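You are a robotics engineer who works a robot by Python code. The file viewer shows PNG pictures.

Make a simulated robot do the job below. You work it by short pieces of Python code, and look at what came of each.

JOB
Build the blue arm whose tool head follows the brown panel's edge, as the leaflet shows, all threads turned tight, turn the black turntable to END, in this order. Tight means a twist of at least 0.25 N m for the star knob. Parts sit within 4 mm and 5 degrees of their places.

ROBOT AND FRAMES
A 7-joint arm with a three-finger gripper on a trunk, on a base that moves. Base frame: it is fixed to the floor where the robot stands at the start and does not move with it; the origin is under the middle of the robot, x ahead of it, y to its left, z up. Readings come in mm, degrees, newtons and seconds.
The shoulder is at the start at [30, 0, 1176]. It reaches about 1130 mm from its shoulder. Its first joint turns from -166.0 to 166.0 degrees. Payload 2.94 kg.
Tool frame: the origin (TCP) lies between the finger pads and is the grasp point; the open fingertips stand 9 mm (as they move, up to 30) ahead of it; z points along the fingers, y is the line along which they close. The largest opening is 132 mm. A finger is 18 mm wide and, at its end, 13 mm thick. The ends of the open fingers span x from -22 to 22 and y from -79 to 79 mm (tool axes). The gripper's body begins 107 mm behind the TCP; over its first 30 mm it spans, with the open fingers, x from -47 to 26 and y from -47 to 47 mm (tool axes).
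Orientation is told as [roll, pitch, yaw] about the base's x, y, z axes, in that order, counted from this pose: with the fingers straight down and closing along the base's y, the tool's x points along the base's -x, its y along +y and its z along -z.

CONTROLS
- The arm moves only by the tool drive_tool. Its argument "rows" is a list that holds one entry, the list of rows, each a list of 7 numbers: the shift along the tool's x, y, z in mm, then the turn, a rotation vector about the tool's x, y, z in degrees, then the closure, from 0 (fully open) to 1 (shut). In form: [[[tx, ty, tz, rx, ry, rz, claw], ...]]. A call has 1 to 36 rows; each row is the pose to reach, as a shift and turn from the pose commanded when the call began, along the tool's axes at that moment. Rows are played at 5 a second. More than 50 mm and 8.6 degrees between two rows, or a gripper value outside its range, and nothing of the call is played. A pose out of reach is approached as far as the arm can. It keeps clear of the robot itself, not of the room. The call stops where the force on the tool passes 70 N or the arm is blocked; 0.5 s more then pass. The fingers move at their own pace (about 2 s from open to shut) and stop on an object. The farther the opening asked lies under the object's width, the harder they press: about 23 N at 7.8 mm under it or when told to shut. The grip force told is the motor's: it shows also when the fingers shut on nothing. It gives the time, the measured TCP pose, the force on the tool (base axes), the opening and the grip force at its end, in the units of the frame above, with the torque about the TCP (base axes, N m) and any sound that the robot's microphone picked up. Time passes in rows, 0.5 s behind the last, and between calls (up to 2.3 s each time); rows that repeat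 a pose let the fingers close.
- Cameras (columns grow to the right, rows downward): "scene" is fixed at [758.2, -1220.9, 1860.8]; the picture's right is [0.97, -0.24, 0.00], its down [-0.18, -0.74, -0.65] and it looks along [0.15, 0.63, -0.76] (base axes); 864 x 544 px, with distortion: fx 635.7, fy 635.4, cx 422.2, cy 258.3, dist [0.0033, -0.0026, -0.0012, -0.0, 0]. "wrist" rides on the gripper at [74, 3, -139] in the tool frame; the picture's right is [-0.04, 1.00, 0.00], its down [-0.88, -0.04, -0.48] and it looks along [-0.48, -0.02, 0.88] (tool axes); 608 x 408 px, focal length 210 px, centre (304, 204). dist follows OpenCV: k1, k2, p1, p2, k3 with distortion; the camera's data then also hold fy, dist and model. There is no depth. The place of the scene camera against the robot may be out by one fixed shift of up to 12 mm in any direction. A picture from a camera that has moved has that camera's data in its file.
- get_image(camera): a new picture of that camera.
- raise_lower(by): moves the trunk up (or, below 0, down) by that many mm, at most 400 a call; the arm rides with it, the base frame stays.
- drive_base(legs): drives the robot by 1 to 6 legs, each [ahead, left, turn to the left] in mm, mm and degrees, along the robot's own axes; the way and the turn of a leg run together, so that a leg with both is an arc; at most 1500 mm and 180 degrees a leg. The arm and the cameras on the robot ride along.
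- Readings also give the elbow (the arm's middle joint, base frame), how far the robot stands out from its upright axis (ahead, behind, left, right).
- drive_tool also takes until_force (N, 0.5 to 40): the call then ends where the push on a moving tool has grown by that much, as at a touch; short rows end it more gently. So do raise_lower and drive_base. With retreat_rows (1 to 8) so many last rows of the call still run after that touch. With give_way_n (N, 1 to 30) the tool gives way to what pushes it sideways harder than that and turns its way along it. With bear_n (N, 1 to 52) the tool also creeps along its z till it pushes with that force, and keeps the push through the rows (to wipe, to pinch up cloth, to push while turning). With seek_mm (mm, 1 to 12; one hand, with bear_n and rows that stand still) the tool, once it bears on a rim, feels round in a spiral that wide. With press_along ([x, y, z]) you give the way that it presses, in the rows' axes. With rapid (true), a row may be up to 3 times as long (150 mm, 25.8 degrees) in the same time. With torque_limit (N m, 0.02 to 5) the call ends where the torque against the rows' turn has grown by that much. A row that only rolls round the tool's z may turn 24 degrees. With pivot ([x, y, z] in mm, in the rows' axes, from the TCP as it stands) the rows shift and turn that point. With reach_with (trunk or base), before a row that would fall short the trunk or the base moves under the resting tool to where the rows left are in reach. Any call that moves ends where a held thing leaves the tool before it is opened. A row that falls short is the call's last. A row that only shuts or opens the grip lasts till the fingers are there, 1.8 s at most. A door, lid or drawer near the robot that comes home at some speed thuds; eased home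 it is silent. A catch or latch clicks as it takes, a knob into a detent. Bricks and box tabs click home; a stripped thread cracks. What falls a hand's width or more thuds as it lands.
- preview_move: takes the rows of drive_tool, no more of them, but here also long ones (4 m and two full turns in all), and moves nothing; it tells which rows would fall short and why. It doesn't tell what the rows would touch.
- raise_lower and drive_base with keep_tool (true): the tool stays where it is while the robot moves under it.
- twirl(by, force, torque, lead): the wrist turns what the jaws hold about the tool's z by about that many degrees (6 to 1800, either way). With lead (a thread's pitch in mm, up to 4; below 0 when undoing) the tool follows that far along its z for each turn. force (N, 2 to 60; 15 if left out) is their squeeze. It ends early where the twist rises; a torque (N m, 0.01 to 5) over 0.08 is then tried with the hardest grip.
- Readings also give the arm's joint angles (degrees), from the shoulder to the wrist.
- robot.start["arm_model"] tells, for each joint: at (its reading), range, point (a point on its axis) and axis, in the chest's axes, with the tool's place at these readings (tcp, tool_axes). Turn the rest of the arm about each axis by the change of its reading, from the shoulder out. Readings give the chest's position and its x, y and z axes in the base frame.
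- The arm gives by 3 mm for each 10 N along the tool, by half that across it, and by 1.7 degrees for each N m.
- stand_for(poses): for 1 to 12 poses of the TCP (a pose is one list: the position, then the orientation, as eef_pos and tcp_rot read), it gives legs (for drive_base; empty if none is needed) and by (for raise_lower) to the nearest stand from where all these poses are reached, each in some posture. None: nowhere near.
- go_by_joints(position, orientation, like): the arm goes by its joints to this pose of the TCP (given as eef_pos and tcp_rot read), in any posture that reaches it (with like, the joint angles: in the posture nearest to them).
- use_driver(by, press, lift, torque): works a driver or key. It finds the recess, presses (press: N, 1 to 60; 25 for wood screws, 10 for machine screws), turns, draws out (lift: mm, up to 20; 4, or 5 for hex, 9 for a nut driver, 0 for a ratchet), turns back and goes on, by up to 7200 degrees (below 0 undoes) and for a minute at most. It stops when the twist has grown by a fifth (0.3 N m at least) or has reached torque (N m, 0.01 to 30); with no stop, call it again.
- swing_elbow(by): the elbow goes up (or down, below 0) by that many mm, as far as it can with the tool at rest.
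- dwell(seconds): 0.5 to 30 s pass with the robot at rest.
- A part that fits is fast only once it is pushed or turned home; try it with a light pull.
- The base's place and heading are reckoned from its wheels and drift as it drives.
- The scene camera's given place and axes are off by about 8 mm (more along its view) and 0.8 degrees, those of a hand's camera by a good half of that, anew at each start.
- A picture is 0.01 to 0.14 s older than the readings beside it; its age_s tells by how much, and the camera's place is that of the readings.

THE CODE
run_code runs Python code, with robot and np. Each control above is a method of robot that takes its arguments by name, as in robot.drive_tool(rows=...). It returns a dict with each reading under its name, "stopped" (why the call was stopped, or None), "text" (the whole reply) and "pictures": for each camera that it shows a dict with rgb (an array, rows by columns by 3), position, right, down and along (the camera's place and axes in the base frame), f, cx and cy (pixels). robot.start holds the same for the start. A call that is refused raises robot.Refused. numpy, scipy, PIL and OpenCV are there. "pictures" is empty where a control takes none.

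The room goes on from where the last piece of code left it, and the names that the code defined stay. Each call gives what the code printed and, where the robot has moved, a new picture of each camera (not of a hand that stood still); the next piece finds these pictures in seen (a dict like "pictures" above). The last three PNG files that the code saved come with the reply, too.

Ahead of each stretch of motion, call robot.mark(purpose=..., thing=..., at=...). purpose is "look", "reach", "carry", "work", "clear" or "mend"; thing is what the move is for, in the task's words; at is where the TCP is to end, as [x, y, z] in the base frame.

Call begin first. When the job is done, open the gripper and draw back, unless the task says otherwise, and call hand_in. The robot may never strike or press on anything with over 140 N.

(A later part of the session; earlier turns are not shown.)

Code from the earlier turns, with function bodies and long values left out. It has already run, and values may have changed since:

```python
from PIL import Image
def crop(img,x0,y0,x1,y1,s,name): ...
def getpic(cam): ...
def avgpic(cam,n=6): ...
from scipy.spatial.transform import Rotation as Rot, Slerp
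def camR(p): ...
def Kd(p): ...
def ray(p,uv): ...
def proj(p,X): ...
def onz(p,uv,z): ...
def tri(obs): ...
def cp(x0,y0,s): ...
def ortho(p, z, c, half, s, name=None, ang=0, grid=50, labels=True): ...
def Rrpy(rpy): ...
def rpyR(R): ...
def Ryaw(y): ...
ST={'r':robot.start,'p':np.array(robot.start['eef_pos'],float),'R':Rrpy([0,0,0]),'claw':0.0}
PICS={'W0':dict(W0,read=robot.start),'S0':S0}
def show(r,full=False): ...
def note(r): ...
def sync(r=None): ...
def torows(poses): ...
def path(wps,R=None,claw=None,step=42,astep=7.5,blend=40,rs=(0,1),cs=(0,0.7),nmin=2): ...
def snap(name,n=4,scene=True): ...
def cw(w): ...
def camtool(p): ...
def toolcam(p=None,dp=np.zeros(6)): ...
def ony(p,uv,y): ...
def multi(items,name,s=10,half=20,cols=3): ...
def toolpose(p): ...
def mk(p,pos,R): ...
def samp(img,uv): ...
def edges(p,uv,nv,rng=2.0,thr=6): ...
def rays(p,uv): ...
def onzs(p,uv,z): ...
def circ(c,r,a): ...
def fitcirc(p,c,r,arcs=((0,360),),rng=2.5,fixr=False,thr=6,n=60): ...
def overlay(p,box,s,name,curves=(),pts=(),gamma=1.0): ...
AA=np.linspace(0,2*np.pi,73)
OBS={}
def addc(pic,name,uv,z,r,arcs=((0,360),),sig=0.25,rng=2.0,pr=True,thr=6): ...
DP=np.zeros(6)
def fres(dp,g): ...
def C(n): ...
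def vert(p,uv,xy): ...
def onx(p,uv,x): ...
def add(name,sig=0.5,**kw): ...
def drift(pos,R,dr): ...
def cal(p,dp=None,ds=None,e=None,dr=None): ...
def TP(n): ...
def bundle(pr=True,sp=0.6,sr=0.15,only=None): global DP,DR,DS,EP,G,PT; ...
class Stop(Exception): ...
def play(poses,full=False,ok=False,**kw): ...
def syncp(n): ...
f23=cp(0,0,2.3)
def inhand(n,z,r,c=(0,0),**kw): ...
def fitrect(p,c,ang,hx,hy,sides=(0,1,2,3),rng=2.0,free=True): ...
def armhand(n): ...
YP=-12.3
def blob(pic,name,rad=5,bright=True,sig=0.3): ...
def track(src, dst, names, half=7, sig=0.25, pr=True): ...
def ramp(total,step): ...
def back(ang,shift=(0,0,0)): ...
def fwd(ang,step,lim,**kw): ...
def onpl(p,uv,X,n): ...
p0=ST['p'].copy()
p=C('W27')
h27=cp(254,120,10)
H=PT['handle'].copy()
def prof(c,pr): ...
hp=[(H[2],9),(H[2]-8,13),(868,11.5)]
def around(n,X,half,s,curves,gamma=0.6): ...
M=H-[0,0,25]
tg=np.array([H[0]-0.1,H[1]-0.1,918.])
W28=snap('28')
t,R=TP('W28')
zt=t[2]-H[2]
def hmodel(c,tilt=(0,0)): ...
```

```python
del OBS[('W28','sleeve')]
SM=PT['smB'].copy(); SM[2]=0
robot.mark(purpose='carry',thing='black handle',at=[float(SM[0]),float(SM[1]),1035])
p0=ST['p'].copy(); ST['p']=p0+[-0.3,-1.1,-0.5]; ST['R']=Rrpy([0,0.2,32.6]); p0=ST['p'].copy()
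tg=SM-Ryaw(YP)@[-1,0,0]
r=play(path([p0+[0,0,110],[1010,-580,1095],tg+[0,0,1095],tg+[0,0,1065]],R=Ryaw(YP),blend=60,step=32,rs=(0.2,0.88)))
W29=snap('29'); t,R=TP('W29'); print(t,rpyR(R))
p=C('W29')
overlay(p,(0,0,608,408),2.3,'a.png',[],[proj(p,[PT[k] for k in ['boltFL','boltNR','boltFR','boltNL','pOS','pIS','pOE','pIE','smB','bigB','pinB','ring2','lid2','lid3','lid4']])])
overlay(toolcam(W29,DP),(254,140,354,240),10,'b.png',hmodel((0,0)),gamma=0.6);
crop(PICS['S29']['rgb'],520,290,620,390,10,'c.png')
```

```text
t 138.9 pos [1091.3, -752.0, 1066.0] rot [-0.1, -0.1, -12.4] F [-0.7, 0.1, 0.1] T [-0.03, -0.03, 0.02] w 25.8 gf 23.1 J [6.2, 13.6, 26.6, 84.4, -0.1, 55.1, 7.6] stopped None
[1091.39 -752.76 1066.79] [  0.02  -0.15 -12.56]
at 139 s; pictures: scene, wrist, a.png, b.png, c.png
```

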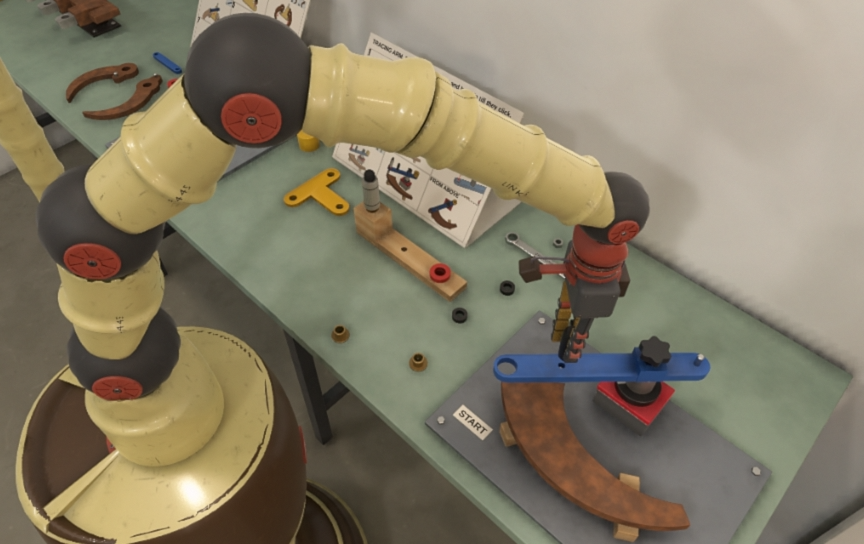

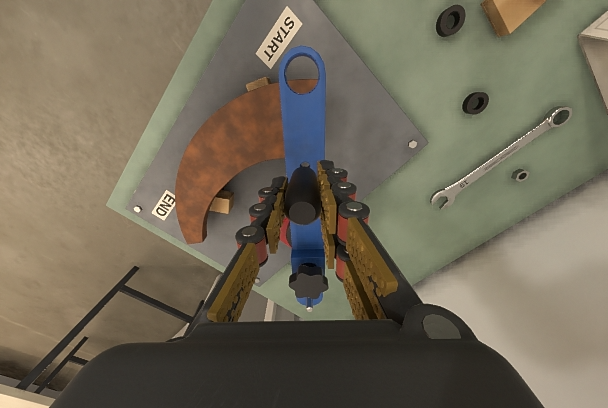

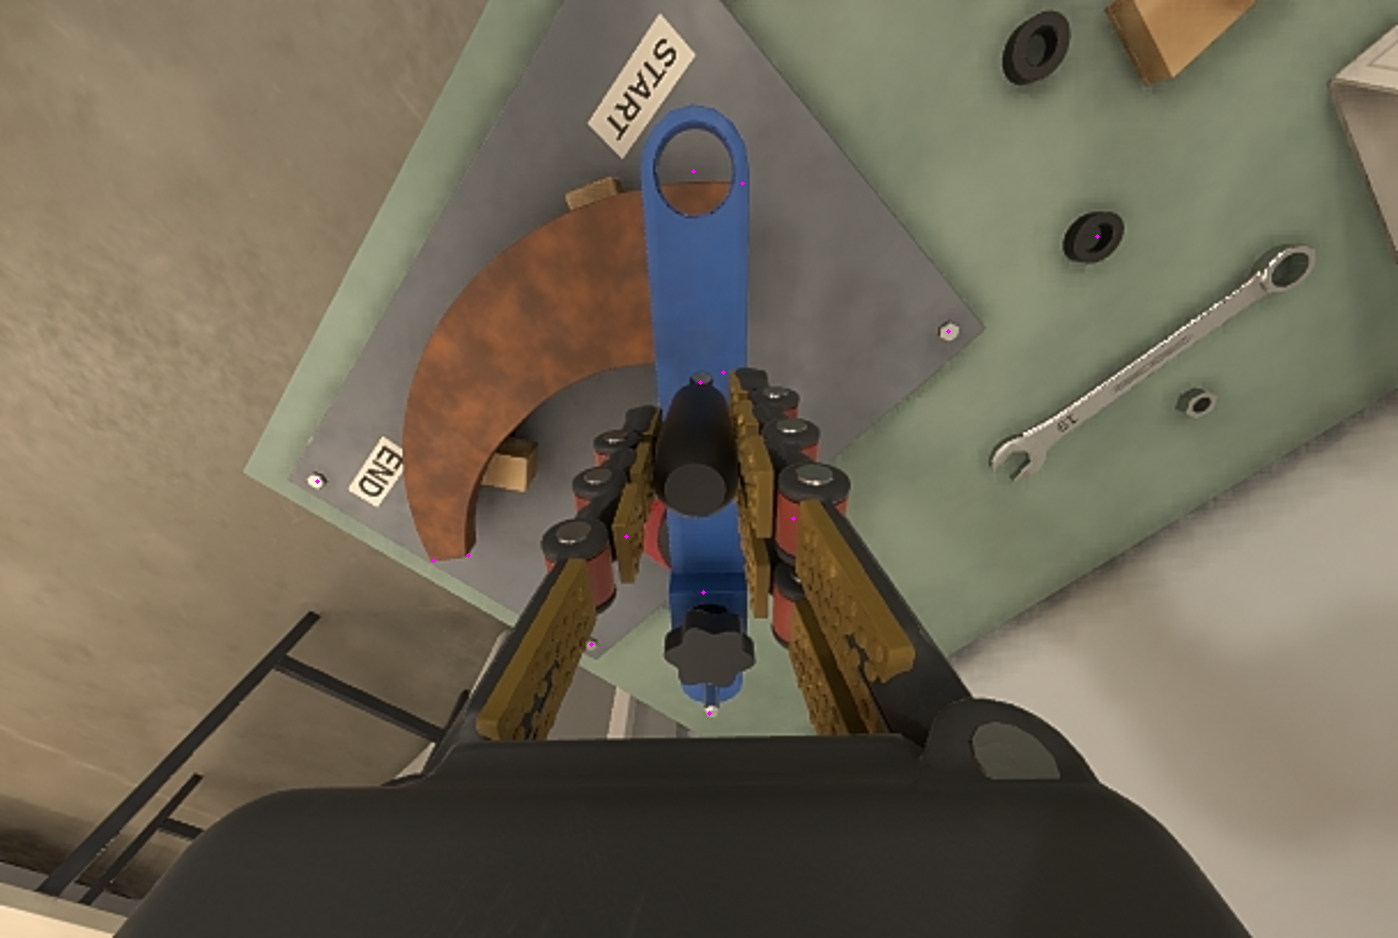

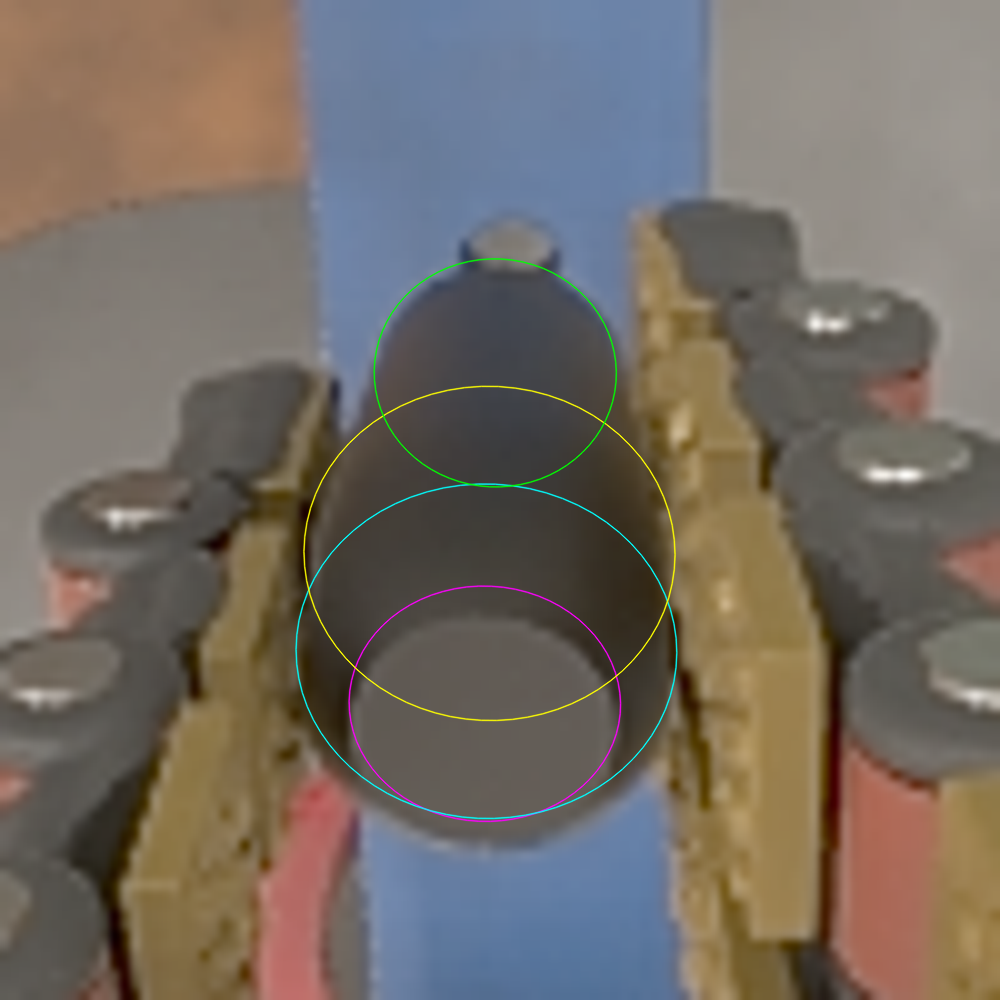

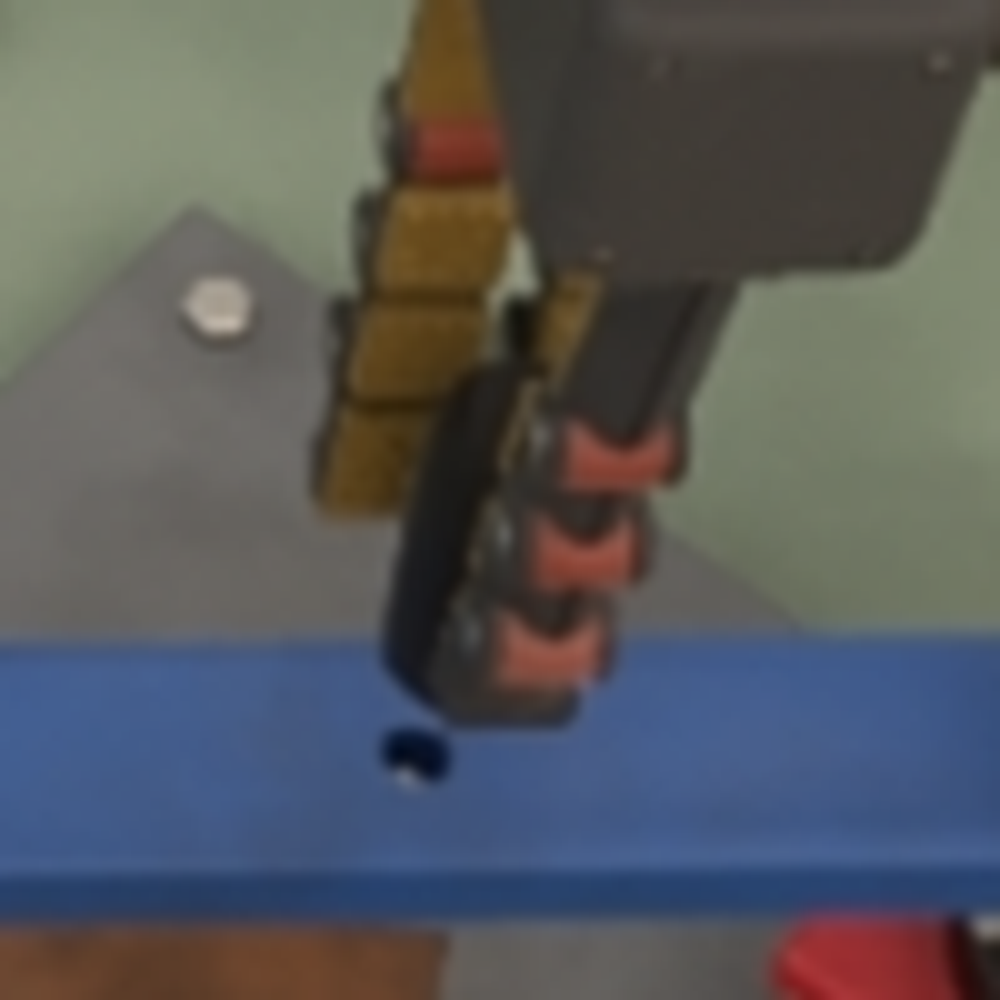

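```python
blob('W29','boltFL',4); blob('W29','boltNR',4); track('W12','W29',['pOE','plFL']); addc('W29','bigB',proj(C('W29'),PT['bigB'])[0],PT['bigB'][2],15.6)
add('pinB',sig=0.4,W29=f23(710,712)); addc('W29','ring2',proj(C('W29'),PT['ring2'])[0],PT['ring2'][2],8.3)
bundle(pr=['smB','bigB','pinB'],only=['W29'])
print('hole',fitcirc(C('W29'),PT['smB'],5.3,arcs=((80,260),),rng=1.5)[:3])
print('top',inhand('W29',zt,9,c=(-1.6,0),thr=1.5),'bottom',inhand('W29',zt+63,11.5,c=(-0.8,0),arcs=((-70,70),),fixr=True))
print('ref',fitcirc(C('W27'),[H[0],H[1],868],11.5,arcs=((142,282),),fixr=True)[0]-H, fitcirc(C('W27'),H,9,thr=1.0)[:2],H)
t,R=TP('W29'); print(t,rpyR(R),t+R@[-1.6,0.1,64])
```

```text
W29 boltFL [412.48 144.02] None
W29 boltNR [136.54 209.1 ] None
pOE [-0.87  0.5 ] 0.962
plFL [ 0.37 -1.19] 0.963
W29 bigB [1008.8  -732.68  985.86] r 15.93 e 0.16 n 60 shift [0.36 0.27]
W29 ring2 [1102.48 -489.72  858.97] r 8.09 e 0.24 n 47 shift [0.86 0.46]
DP [-1.92  2.24  0.54  0.33  0.18 -0.32] [0.33 0.18 0.84 0.05 0.07 0.05]
DS [  2.82  11.   -17.6    0.3    0.21  -0.1 ] DR [ 0.22 -1.26  0.7 ] [1.11 0.72 0.1 ]
W29 {'boltFL': (-0.1, -0.3), 'boltNR': (0.1, -0.1), 'pOE': (0.2, -0.1), 'plFL': (-0.1, 0.9), 'bigB': (-0.1, -0.1), 'pinB': (0.2, 0.3), 'ring2': (-0.1, -0.1)}
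{'W29': array([ 0.01, -0.23, -1.01,  0.05, -0.04,  0.05])}
bigB [1008.88 -732.99  986.01] [0.39 0.35 0.97]
pinB [1294.11 -798.38 1008.98] [0.65 0.44 1.29]
smB [1091.38 -751.79  986.33] [0.39 0.41 1.05]
hole (array([1091.09, -751.82,  986.33]), np.float64(5.395899972026013), np.float64(0.2249512499245676))
top (array([ -2.31,  -0.16, -13.91]), np.float64(9.306333511958275), np.float64(0.1252899175472253)) bottom (array([-0.57,  0.38, 49.09]), 11.5, np.float64(0.09706933663404094))
ref [ -0.83  -0.28 -62.86] (array([ 923.84, -355.09,  930.86]), np.float64(9.673765586503436)) [ 923.21 -355.14  930.86]
[1091.4  -753.   1065.78] [  0.08  -0.18 -12.51] [1093.19 -753.2  1001.79]
at 139 s; pictures: none, as the robot has not moved
```

```python
syncp('W29')
d=np.array([-1.65,0.95,0]); p0=ST['p'].copy()
r=play(path([p0+d+[0,0,-7],[p0[0]+d[0],p0[1]+d[1],1033]],step=3,blend=2),ok=True,until_force=5)
W30=snap('30'); t,R=TP('W30'); print(t,rpyR(R))
print('top',inhand('W30',zt,9,c=(-1.6,0),thr=1.5),'bottom',inhand('W30',zt+63,11.5,c=(-0.8,0),arcs=((-70,70),),fixr=True))
overlay(toolcam(W30,DP),(254,140,354,240),10,'b.png',hmodel((-1.5,0)),gamma=0.6);
crop(PICS['S30']['rgb'],520,290,620,390,10,'c.png')
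```

```text
at [1091.4  -753.   1065.78] [  0.08  -0.18 -12.51]
t 142.3 pos [1090.2, -750.6, 1034.9] rot [-0.2, -0.2, -12.4] F [6.3, 0.2, -1.6] T [-0.15, 0.0, 0.08] w 25.8 gf 22.7 J [6.1, 14.5, 28.3, 85.2, -0.3, 51.4, 7.7] stopped stopped in row 14: the force on the tool changed by as much as was asked; the commanded pose now lies on the row's line, as far along as the tool got
    heard: snap | stopped in row 14: the force on the tool changed by as much as was asked; the commanded pose now lies on the row's line, as far along as the tool got
[1090.15 -751.91 1033.92] [ -0.2   -0.24 -12.37]
top (array([ -2.62,  -0.04, -13.91]), np.float64(9.357704935519005), np.float64(0.06790346112907919)) bottom (array([-0.43,  0.38, 49.09]), 11.5, np.float64(0.16546869452271373))
at 142 s; pictures: scene, wrist, b.png, c.png
```

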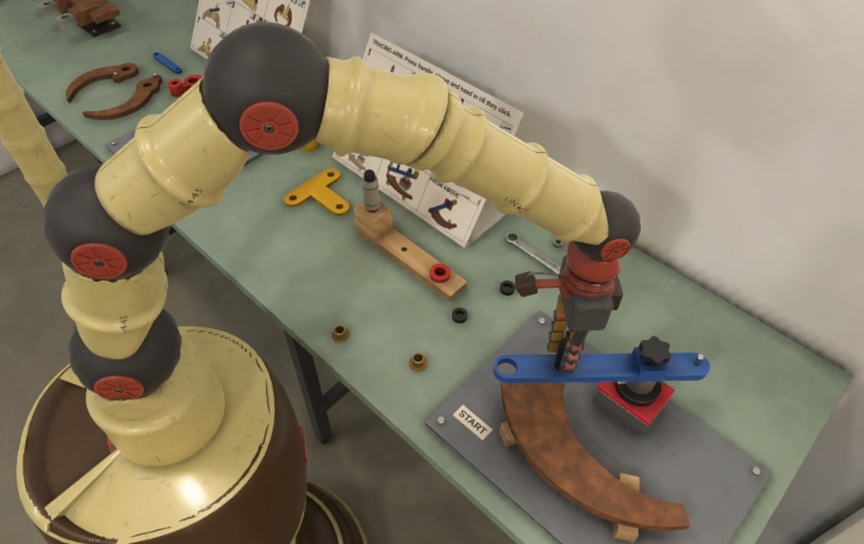

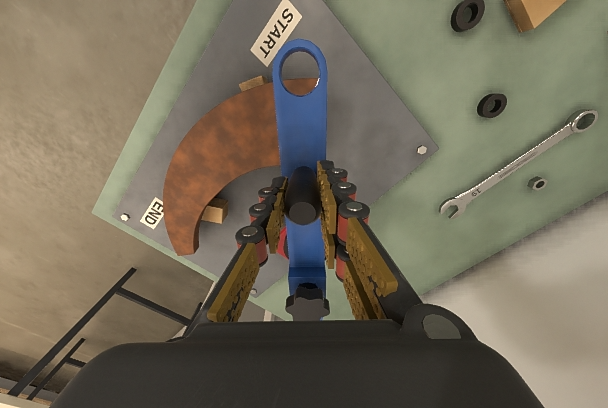

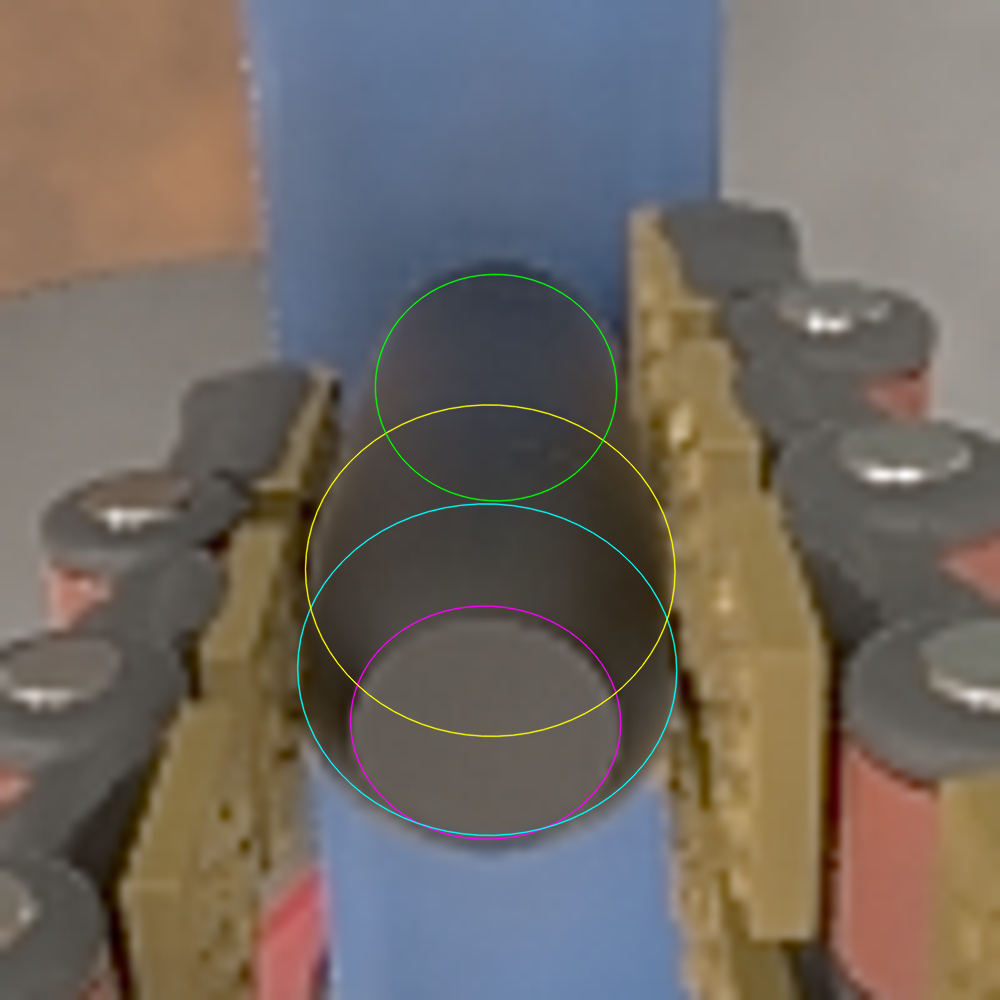

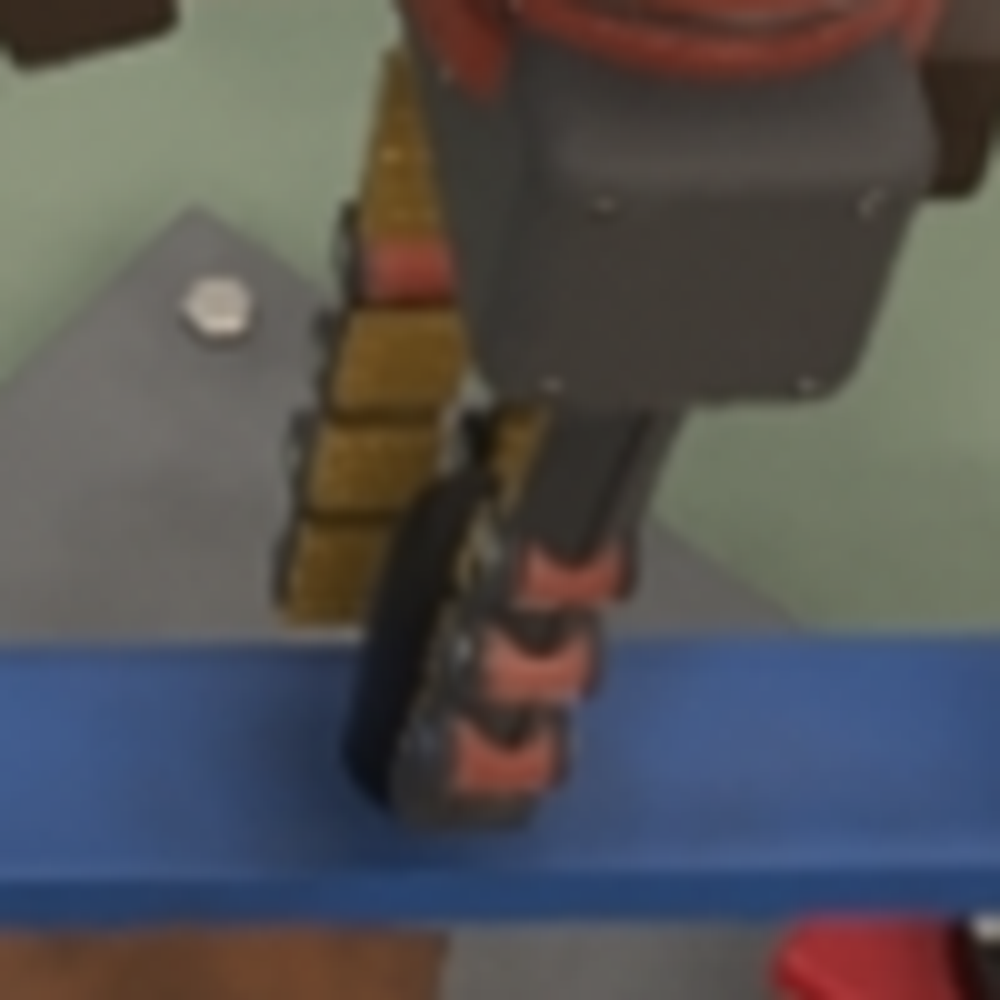

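```python
def presspull(dxy,down=4.5,up=2.2):
    p0=ST['p']+np.array([dxy[0],dxy[1],0]); R=ST['R']
    r1=play([(p0+[0,0,-down*f],R,1.0) for f in (0.33,0.67,1,1)])
    r2=play([(p0+[0,0,z],R,1.0) for z in (-down/2,0,up/2,up,up,up)])
    return r1,r2
robot.mark(purpose='work',thing='black handle',at=[1090,-751,1034])
presspull((0.9,0));
```

```text
t 143.2 pos [1090.2, -750.7, 1034.9] rot [-0.2, -0.2, -12.3] F [1.4, 0.9, 6.9] T [-0.08, 0.08, 0.04] w 25.8 gf 23.0 J [6.1, 15.0, 28.2, 84.8, -0.3, 51.6, 7.6] stopped None
t 144.5 pos [1090.2, -750.7, 1035.0] rot [-0.2, -0.2, -12.3] F [4.4, -1.2, -5.2] T [-0.1, -0.08, 0.07] w 25.8 gf 22.4 J [6.0, 14.5, 28.3, 85.2, -0.3, 51.4, 7.7] stopped None
    mean force: [4.68, -1.32, -4.21]
at 145 s; pictures: scene, wrist
```

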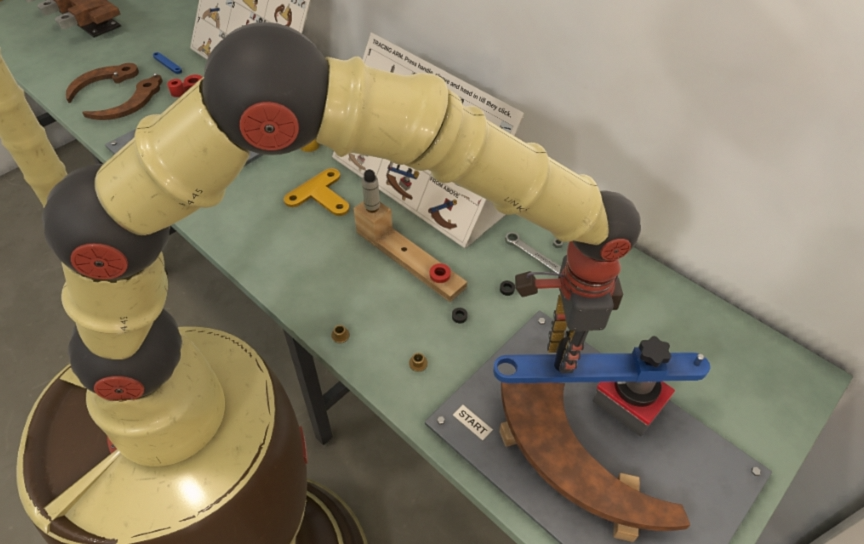

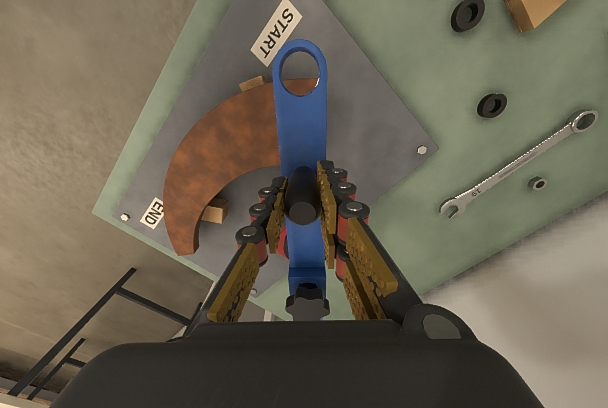

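```python
p0=ST['p'].copy()
r=play([(p0+[0.6,-0.2,z],ST['R'],1.0) for z in (1.1,2.2,2.2,2.2)])
W31=snap('31'); print('top',inhand('W31',zt,9,c=(-2.3,0),thr=1.5))
```

```text
t 145.4 pos [1090.2, -750.7, 1035.0] rot [-0.2, -0.2, -12.3] F [5.7, 0.6, -7.8] T [-0.09, -0.09, 0.04] w 25.8 gf 23.1 J [6.1, 14.4, 28.3, 85.3, -0.3, 51.5, 7.6] stopped None
    mean force: [4.52, 0.49, -8.75]
top (array([ -2.61,  -0.02, -13.91]), np.float64(9.3523839313549), np.float64(0.06461190160989094))
at 145 s; pictures: scene, wrist
```

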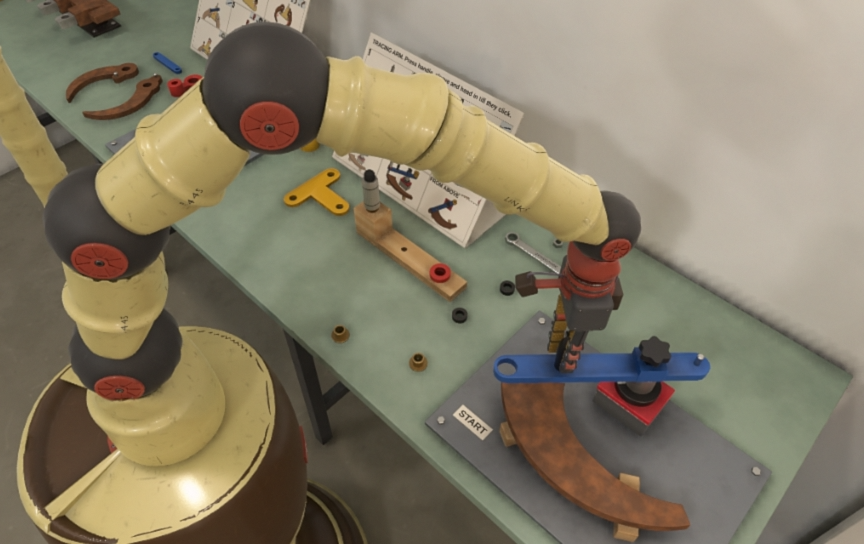

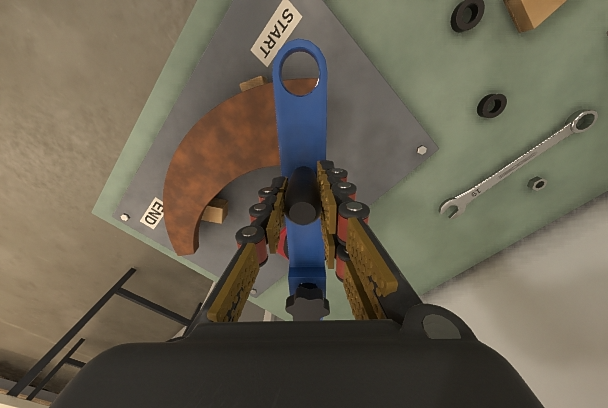

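```python
robot.mark(purpose='clear',thing='black handle',at=[1091,-751,1100])
p0=ST['p']-[0,0,4.4]
r=play([(p0,ST['R'],1.0),(p0,ST['R'],cw(48))])
ST['p']=(np.array(r['eef_pos'])+[1090.2,-751.3,1034.4])/2; ST['R']=Rrpy([-0.08,-0.12,-12.4]); p0=ST['p'].copy()
WT=PT['weight'].copy(); print(WT)
robot.mark(purpose='reach',thing='yellow weight',at=[773,46,897])
r=play(path([[p0[0],p0[1],1130],[830,-300,1090],[WT[0],WT[1],1020],[WT[0],WT[1],945]],R=Ryaw(55),claw=cw(70),cs=(0.15,0.6),blend=60,step=47,rs=(0.1,0.9)))
W32=snap('32')
p=C('W32'); print(TP('W32')[0],rpyR(TP('W32')[1]))
overlay(p,(0,0,608,408),2.3,'a.png',[circ(WT,24,AA)],[proj(p,[PT[k] for k in ['T1','T2','T3','weight']])]);
```

```text
t 146.5 pos [1089.0, -753.1, 1034.8] rot [-0.2, -0.1, -12.3] F [0.8, 0.8, 0.3] T [-0.06, -0.01, -0.01] w 47.6 gf 0.0 J [6.1, 14.8, 28.2, 85.0, -0.3, 51.7, 7.6] stopped None
[772.44  46.   887.49]
t 152.4 pos [770.9, 47.5, 945.7] rot [0.2, 0.1, 54.8] F [0.3, 0.4, -0.5] T [0.03, 0.02, -0.02] w 70.8 gf 0.0 J [-68.5, 51.6, 16.0, 48.1, 0.2, 63.9, 14.8] stopped None
[771.21  47.24 946.5 ] [ 0.24 -0.01 54.74]
at 152 s; pictures: scene, wrist, a.png
```

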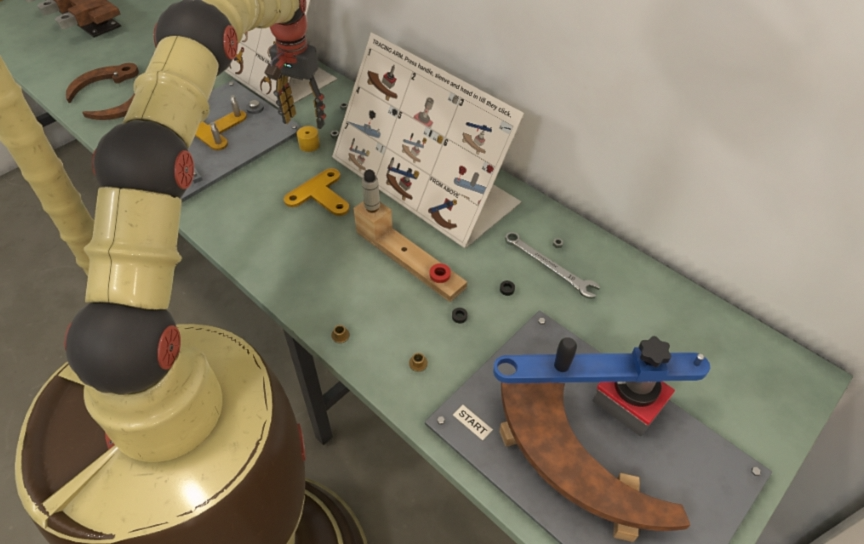

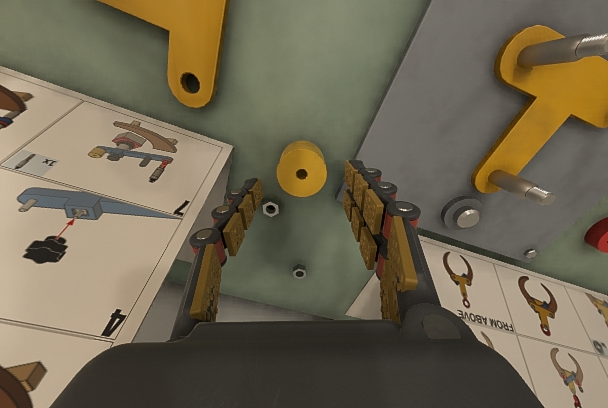

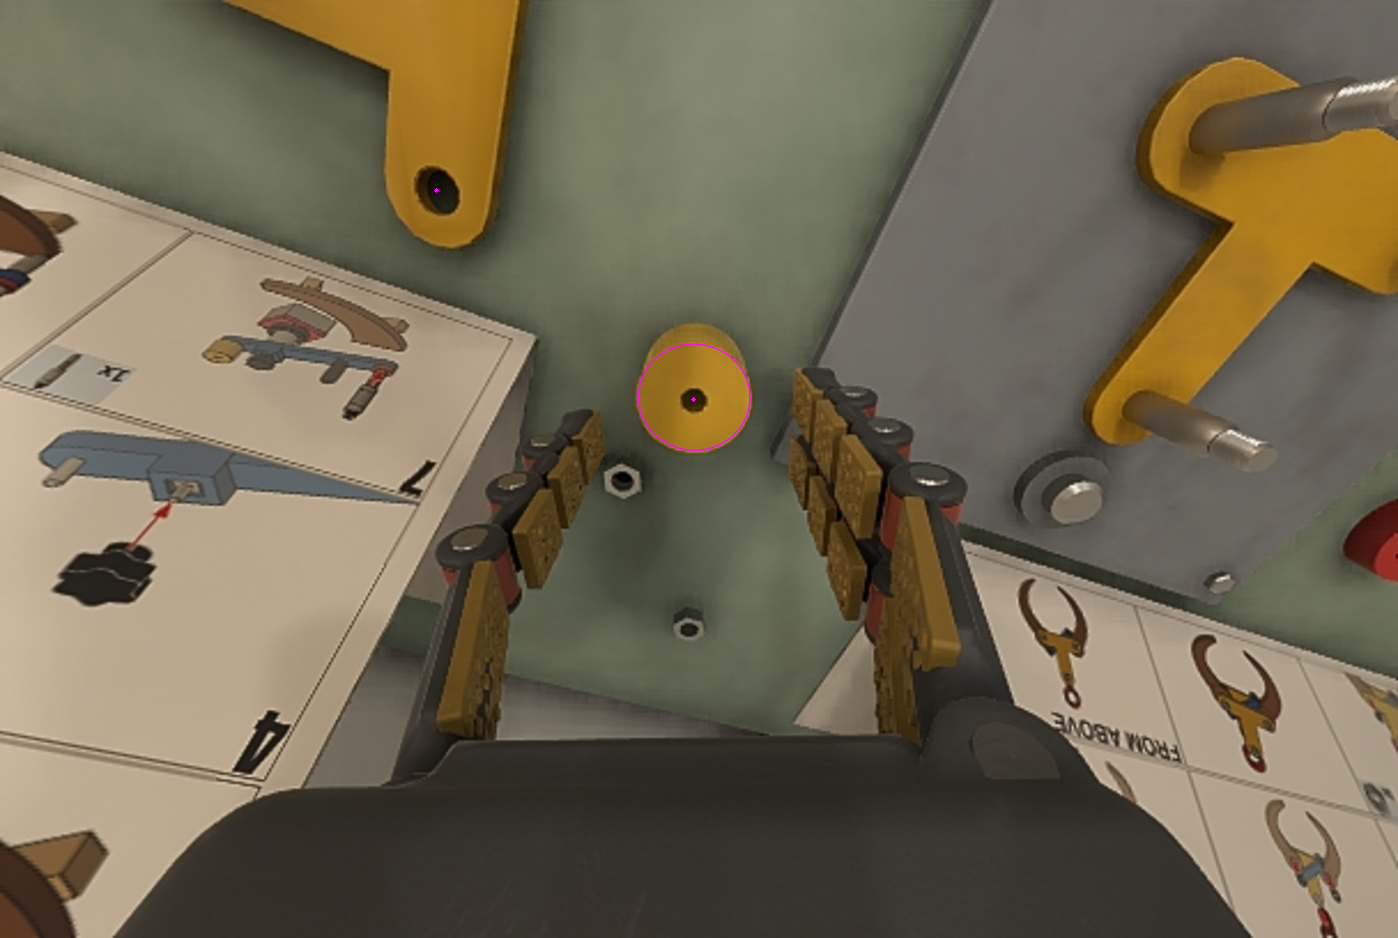

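```python
def blend(n,f=0.6):
    t,R=TP(n); ST['p']=ST['p']+f*(t-ST['p']); ST['R']=ST['R']@Rot.from_rotvec(0.4*Rot.from_matrix(ST['R'].T@R).as_rotvec()).as_matrix()
c,rr,e,E=fitcirc(C('W32'),WT,5.3); print(c,rr,fitcirc(C('W32'),WT,24,arcs=((-30,140),))[:3])
blend('W32')
tg=np.array([c[0],c[1],895.5])
r=play(path([tg+[0,0,30],tg],R=Ryaw(55),step=14,blend=10)+[(tg,Ryaw(55),1.0)])
W33=snap('33'); t,R=TP('W33'); print(t,rpyR(R)); zw=(t[2]+r['eef_pos'][2])/2-887.5
print(inhand('W33',zw,5.3),inhand('W33',zw,24,arcs=((120,240),)))
```

```text
[772.65  46.58 887.49] 5.5200500639988315 (array([772.82,  46.76, 887.49]), np.float64(24.928108040802886), np.float64(0.10522338341205284))
t 155.4 pos [773.5, 46.4, 896.0] rot [0.0, 0.0, 55.2] F [1.1, 0.6, 0.2] T [0.01, -0.01, -0.01] w 48.9 gf 22.7 J [-68.3, 54.8, 17.0, 47.2, 0.0, 60.7, 14.4] stopped None
[774.03  46.9  895.65] [ 0.13  0.11 55.08]
(array([ 1.4 , -0.13,  8.33]), np.float64(5.483949990856128), np.float64(0.08539902625574136)) (array([ 0.41, -0.14,  8.33]), np.float64(24.309628912632174), np.float64(0.10207616565153899))
at 155 s; pictures: scene, wrist
```

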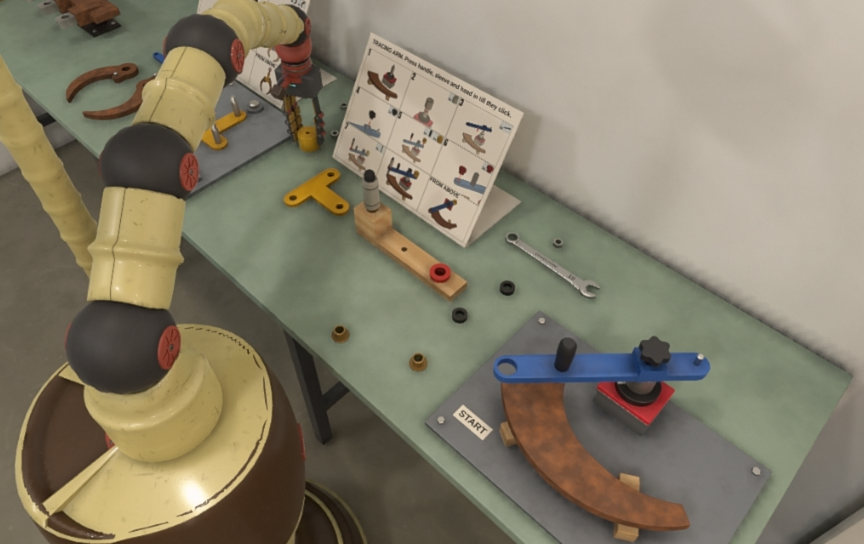

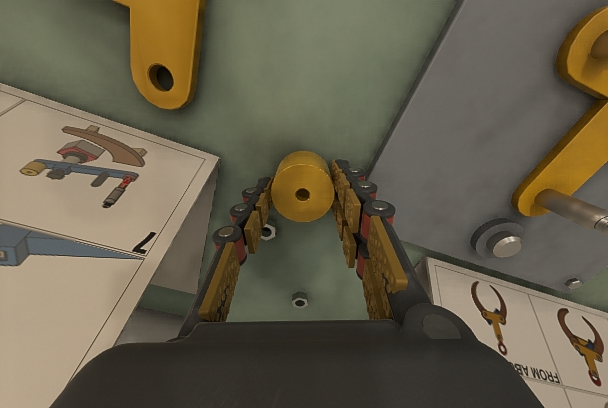

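```python
PIN=PT['pinB'].copy(); PIN[2]=0
tg=PIN-Ryaw(YP)@[1.4,-0.1,0]
robot.mark(purpose='carry',thing='yellow weight',at=[float(tg[0]),float(tg[1]),1034])
p0=ST['p'].copy()
r=play(path([p0+[0,0,25],p0+[-8,-12,42]],step=14,blend=12))
W34=snap('34',scene=False); h=inhand('W34',zw,5.4,c=(1.4,0)); print(h)
if abs(h[0][0]-1.4)>1.5: raise Stop('shifted')
r=play(path([[720,-130,980],[810,-370,1015],[1150,-620,1088],tg+[0,0,1088],tg+[0,0,1069]],R=Ryaw(YP),blend=70,step=36,rs=(0.05,0.9)))
W35=snap('35'); t,R=TP('W35'); print(t,rpyR(R)); print(inhand('W35',zw,5.4,c=(1.4,0)))
p=C('W35')
overlay(p,(0,0,608,408),2.3,'a.png',[],[proj(p,[PT[k] for k in ['boltFL','boltNR','boltFR','pOE','pIE','pinB','lid2','lid3','lid4']])])
crop(PICS['S35']['rgb'],640,290,750,400,9,'c.png')
```

```text
t 157.0 pos [765.8, 34.1, 937.2] rot [0.0, 0.1, 55.2] F [0.0, 0.6, -5.7] T [0.01, -0.01, -0.01] w 48.9 gf 22.3 J [-68.6, 49.3, 17.8, 51.1, 0.1, 61.5, 14.6] stopped None
(array([ 1.45, -0.16,  8.33]), np.float64(5.490595128944171), np.float64(0.0836547941143726))
t 164.0 pos [1299.5, -800.3, 1070.8] rot [-0.1, -0.1, -12.1] F [-0.1, 0.3, -5.0] T [-0.02, -0.03, 0.0] w 48.9 gf 22.9 J [8.2, 50.7, 9.4, 42.2, -0.1, 77.2, 5.1] stopped None
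[1298.84 -798.12 1071.01] [ -0.    -0.16 -12.15]
(array([ 1.35, -0.39,  8.33]), np.float64(5.564036043898513), np.float64(0.08472488984820181))
at 164 s; pictures: scene, wrist, a.png, c.png
```

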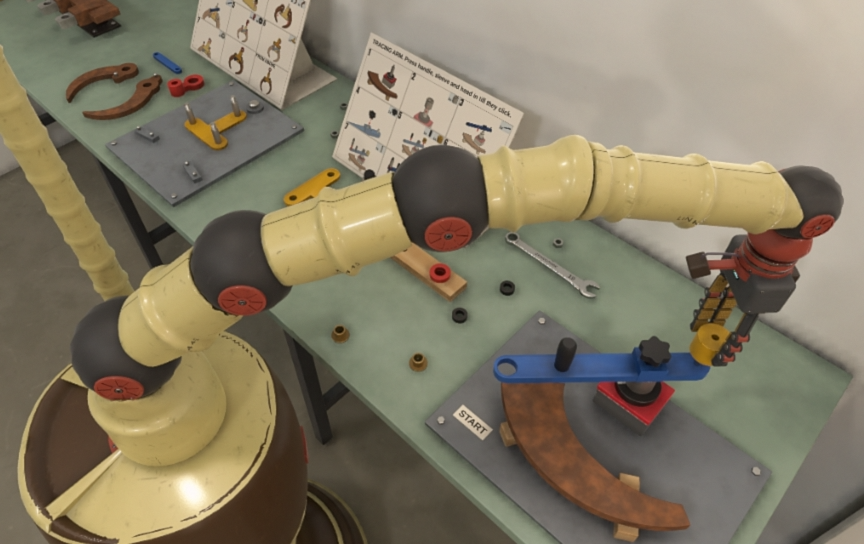

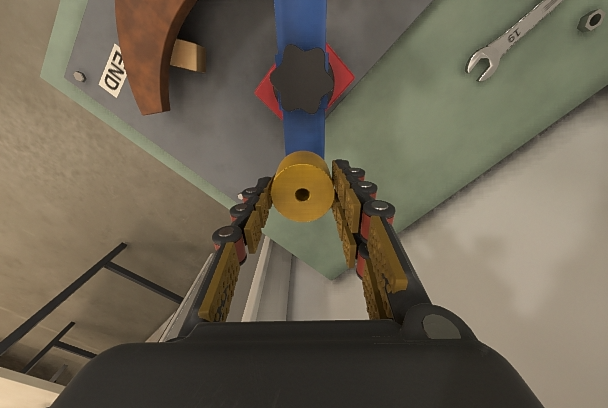

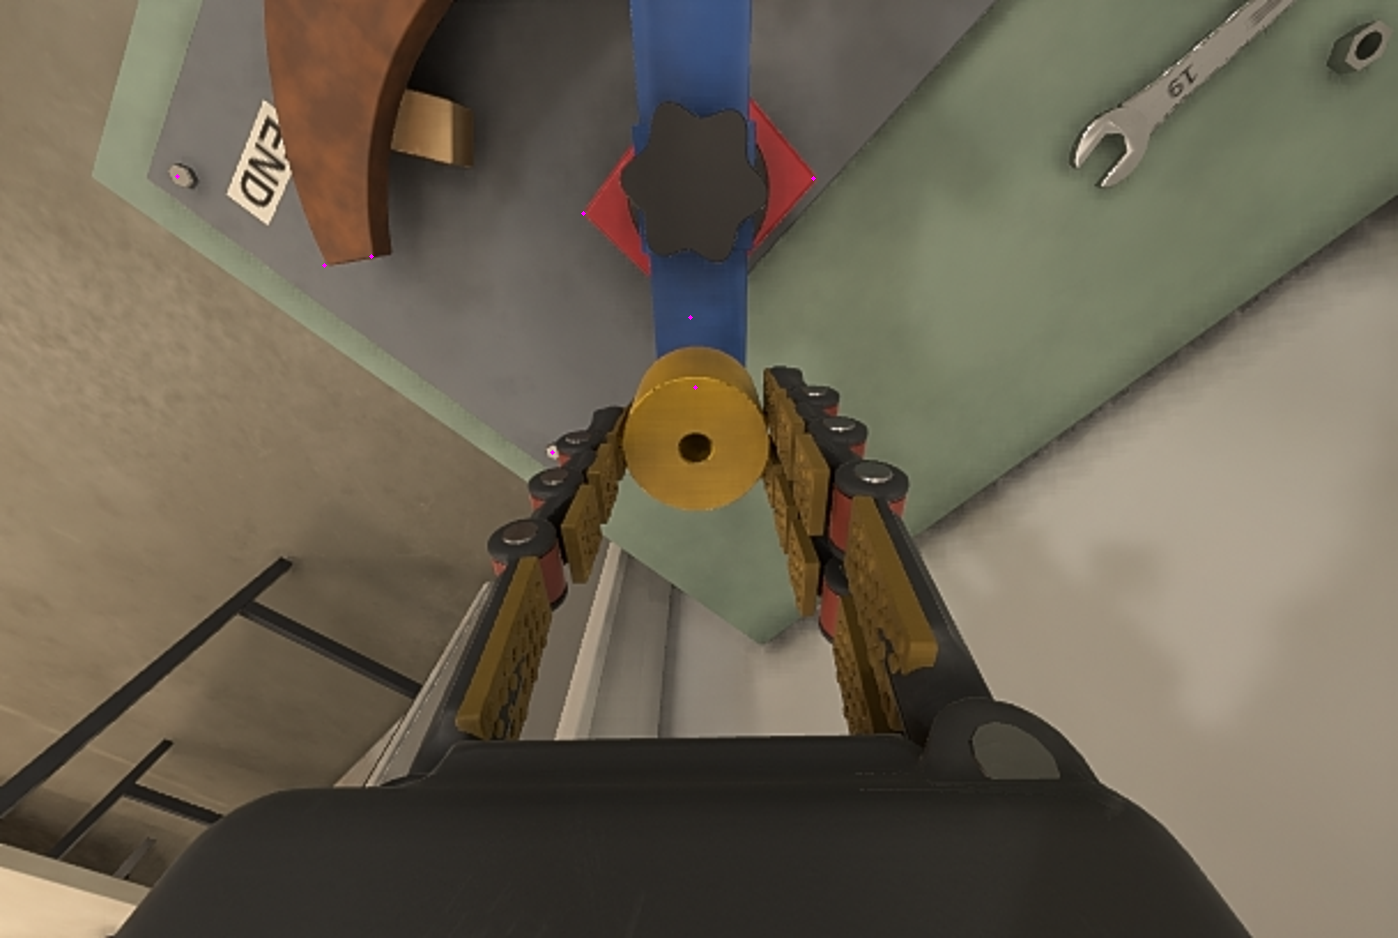

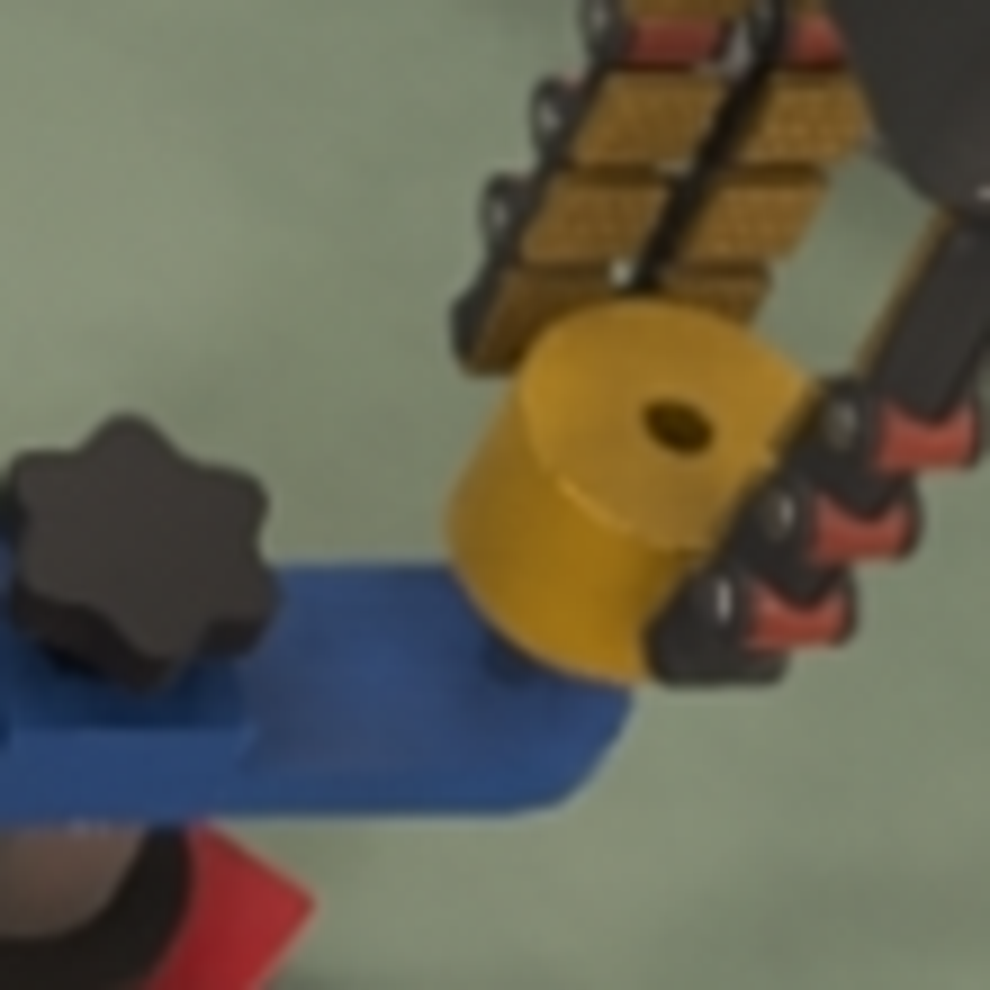

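```python
track('W8','W35',['boltNR','pOE','lid2','lid3']); add('boltFR',sig=0.6,W35=f23(553,452))
addc('W22','bigB',proj(C('W22'),PT['bigA'])[0],PT['bigA'][2],15.6); OBS[('W22','bigA')]=OBS.pop(('W22','bigB'))
track('W22','W23',['boltFL','boltFR'])
addc('S35','wt35',cp(640,290,9)(678,426),1062.5,5.3); add('wt35',sig=0.2,W35=proj(toolcam(W35,DP),[1.38,-0.25,zw])[0])
bundle(pr=['wt35','pinB','stud'],only=['W35','W23'])
Pn=np.array([1295.5,-796.8,1007.]); pp=[(1007.5,4),(986.3,5),(986.3,22)]
Image.fromarray(np.vstack([np.hstack([around('W23',Pn,30,10,prof(Pn,pp),0.8),around('W24',Pn,30,10,prof(Pn,pp),0.8)]),np.hstack([around('W25',Pn,30,10,prof(Pn,pp),0.8),around('S25',Pn,20,15,prof(Pn,pp),0.8)])])).save('a.png')
t,R=TP('W35'); print(t,rpyR(R),t+R@[1.4,-0.25,48.3]); print(inhand('W35',zw+40,25,c=(1.4,0),arcs=((-60,60),),fixr=True))
```

```text
boltNR [1.12 0.31] 0.975
pOE [1.31 0.62] 0.986
lid2 [1.06 0.31] 0.948
lid3 [1.13 0.06] 0.994
W22 bigB [1008.71 -735.44  980.79] r 15.01 e 0.28 n 60 shift [-0.47 -0.12]
boltFL [ 0.82 -1.31] 0.984
boltFR [0.63 0.37] 0.994
S35 wt35 [1297.57 -799.61 1062.5 ] r 5.11 e 0.12 n 60 shift [0.06 0.14]
DP [-2.09  2.24  0.73  0.35  0.19 -0.34] [0.31 0.17 0.82 0.05 0.06 0.05]
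DS [  3.31  11.19 -17.75   0.29   0.22  -0.1 ] DR [ 0.15 -1.22  0.7 ] [1.11 0.72 0.1 ]
W23 {'boltFL': (-0.1, 0.1), 'boltFR': (0.0, -0.0)}
W35 {'boltNR': (0.1, -0.0), 'pOE': (-0.3, 0.0), 'lid2': (-0.1, -0.0), 'lid3': (0.1, -0.0), 'boltFR': (0.2, 0.0), 'wt35': (-0.0, 0.0)}
{'W23': array([-0.41,  0.12,  0.23,  0.08,  0.11,  0.2 ]), 'W35': array([-0.1 , -0.48,  0.28, -0.04,  0.06, -0.03])}
pinB [1294.26 -798.23 1008.6 ] [0.64 0.43 1.28]
stud [1223.21 -780.2  1012.8 ] [0.66 0.38 1.28]
wt35 [1298.32 -798.85 1061.03] [0.62 0.39 1.28]
[1298.75 -798.6  1071.29] [ -0.06  -0.11 -12.18] [1297.41 -798.61 1022.99]
(array([ 0.59, -0.21, 48.33]), 25, np.float64(0.023675290533196502))
at 164 s; pictures: a.png
```

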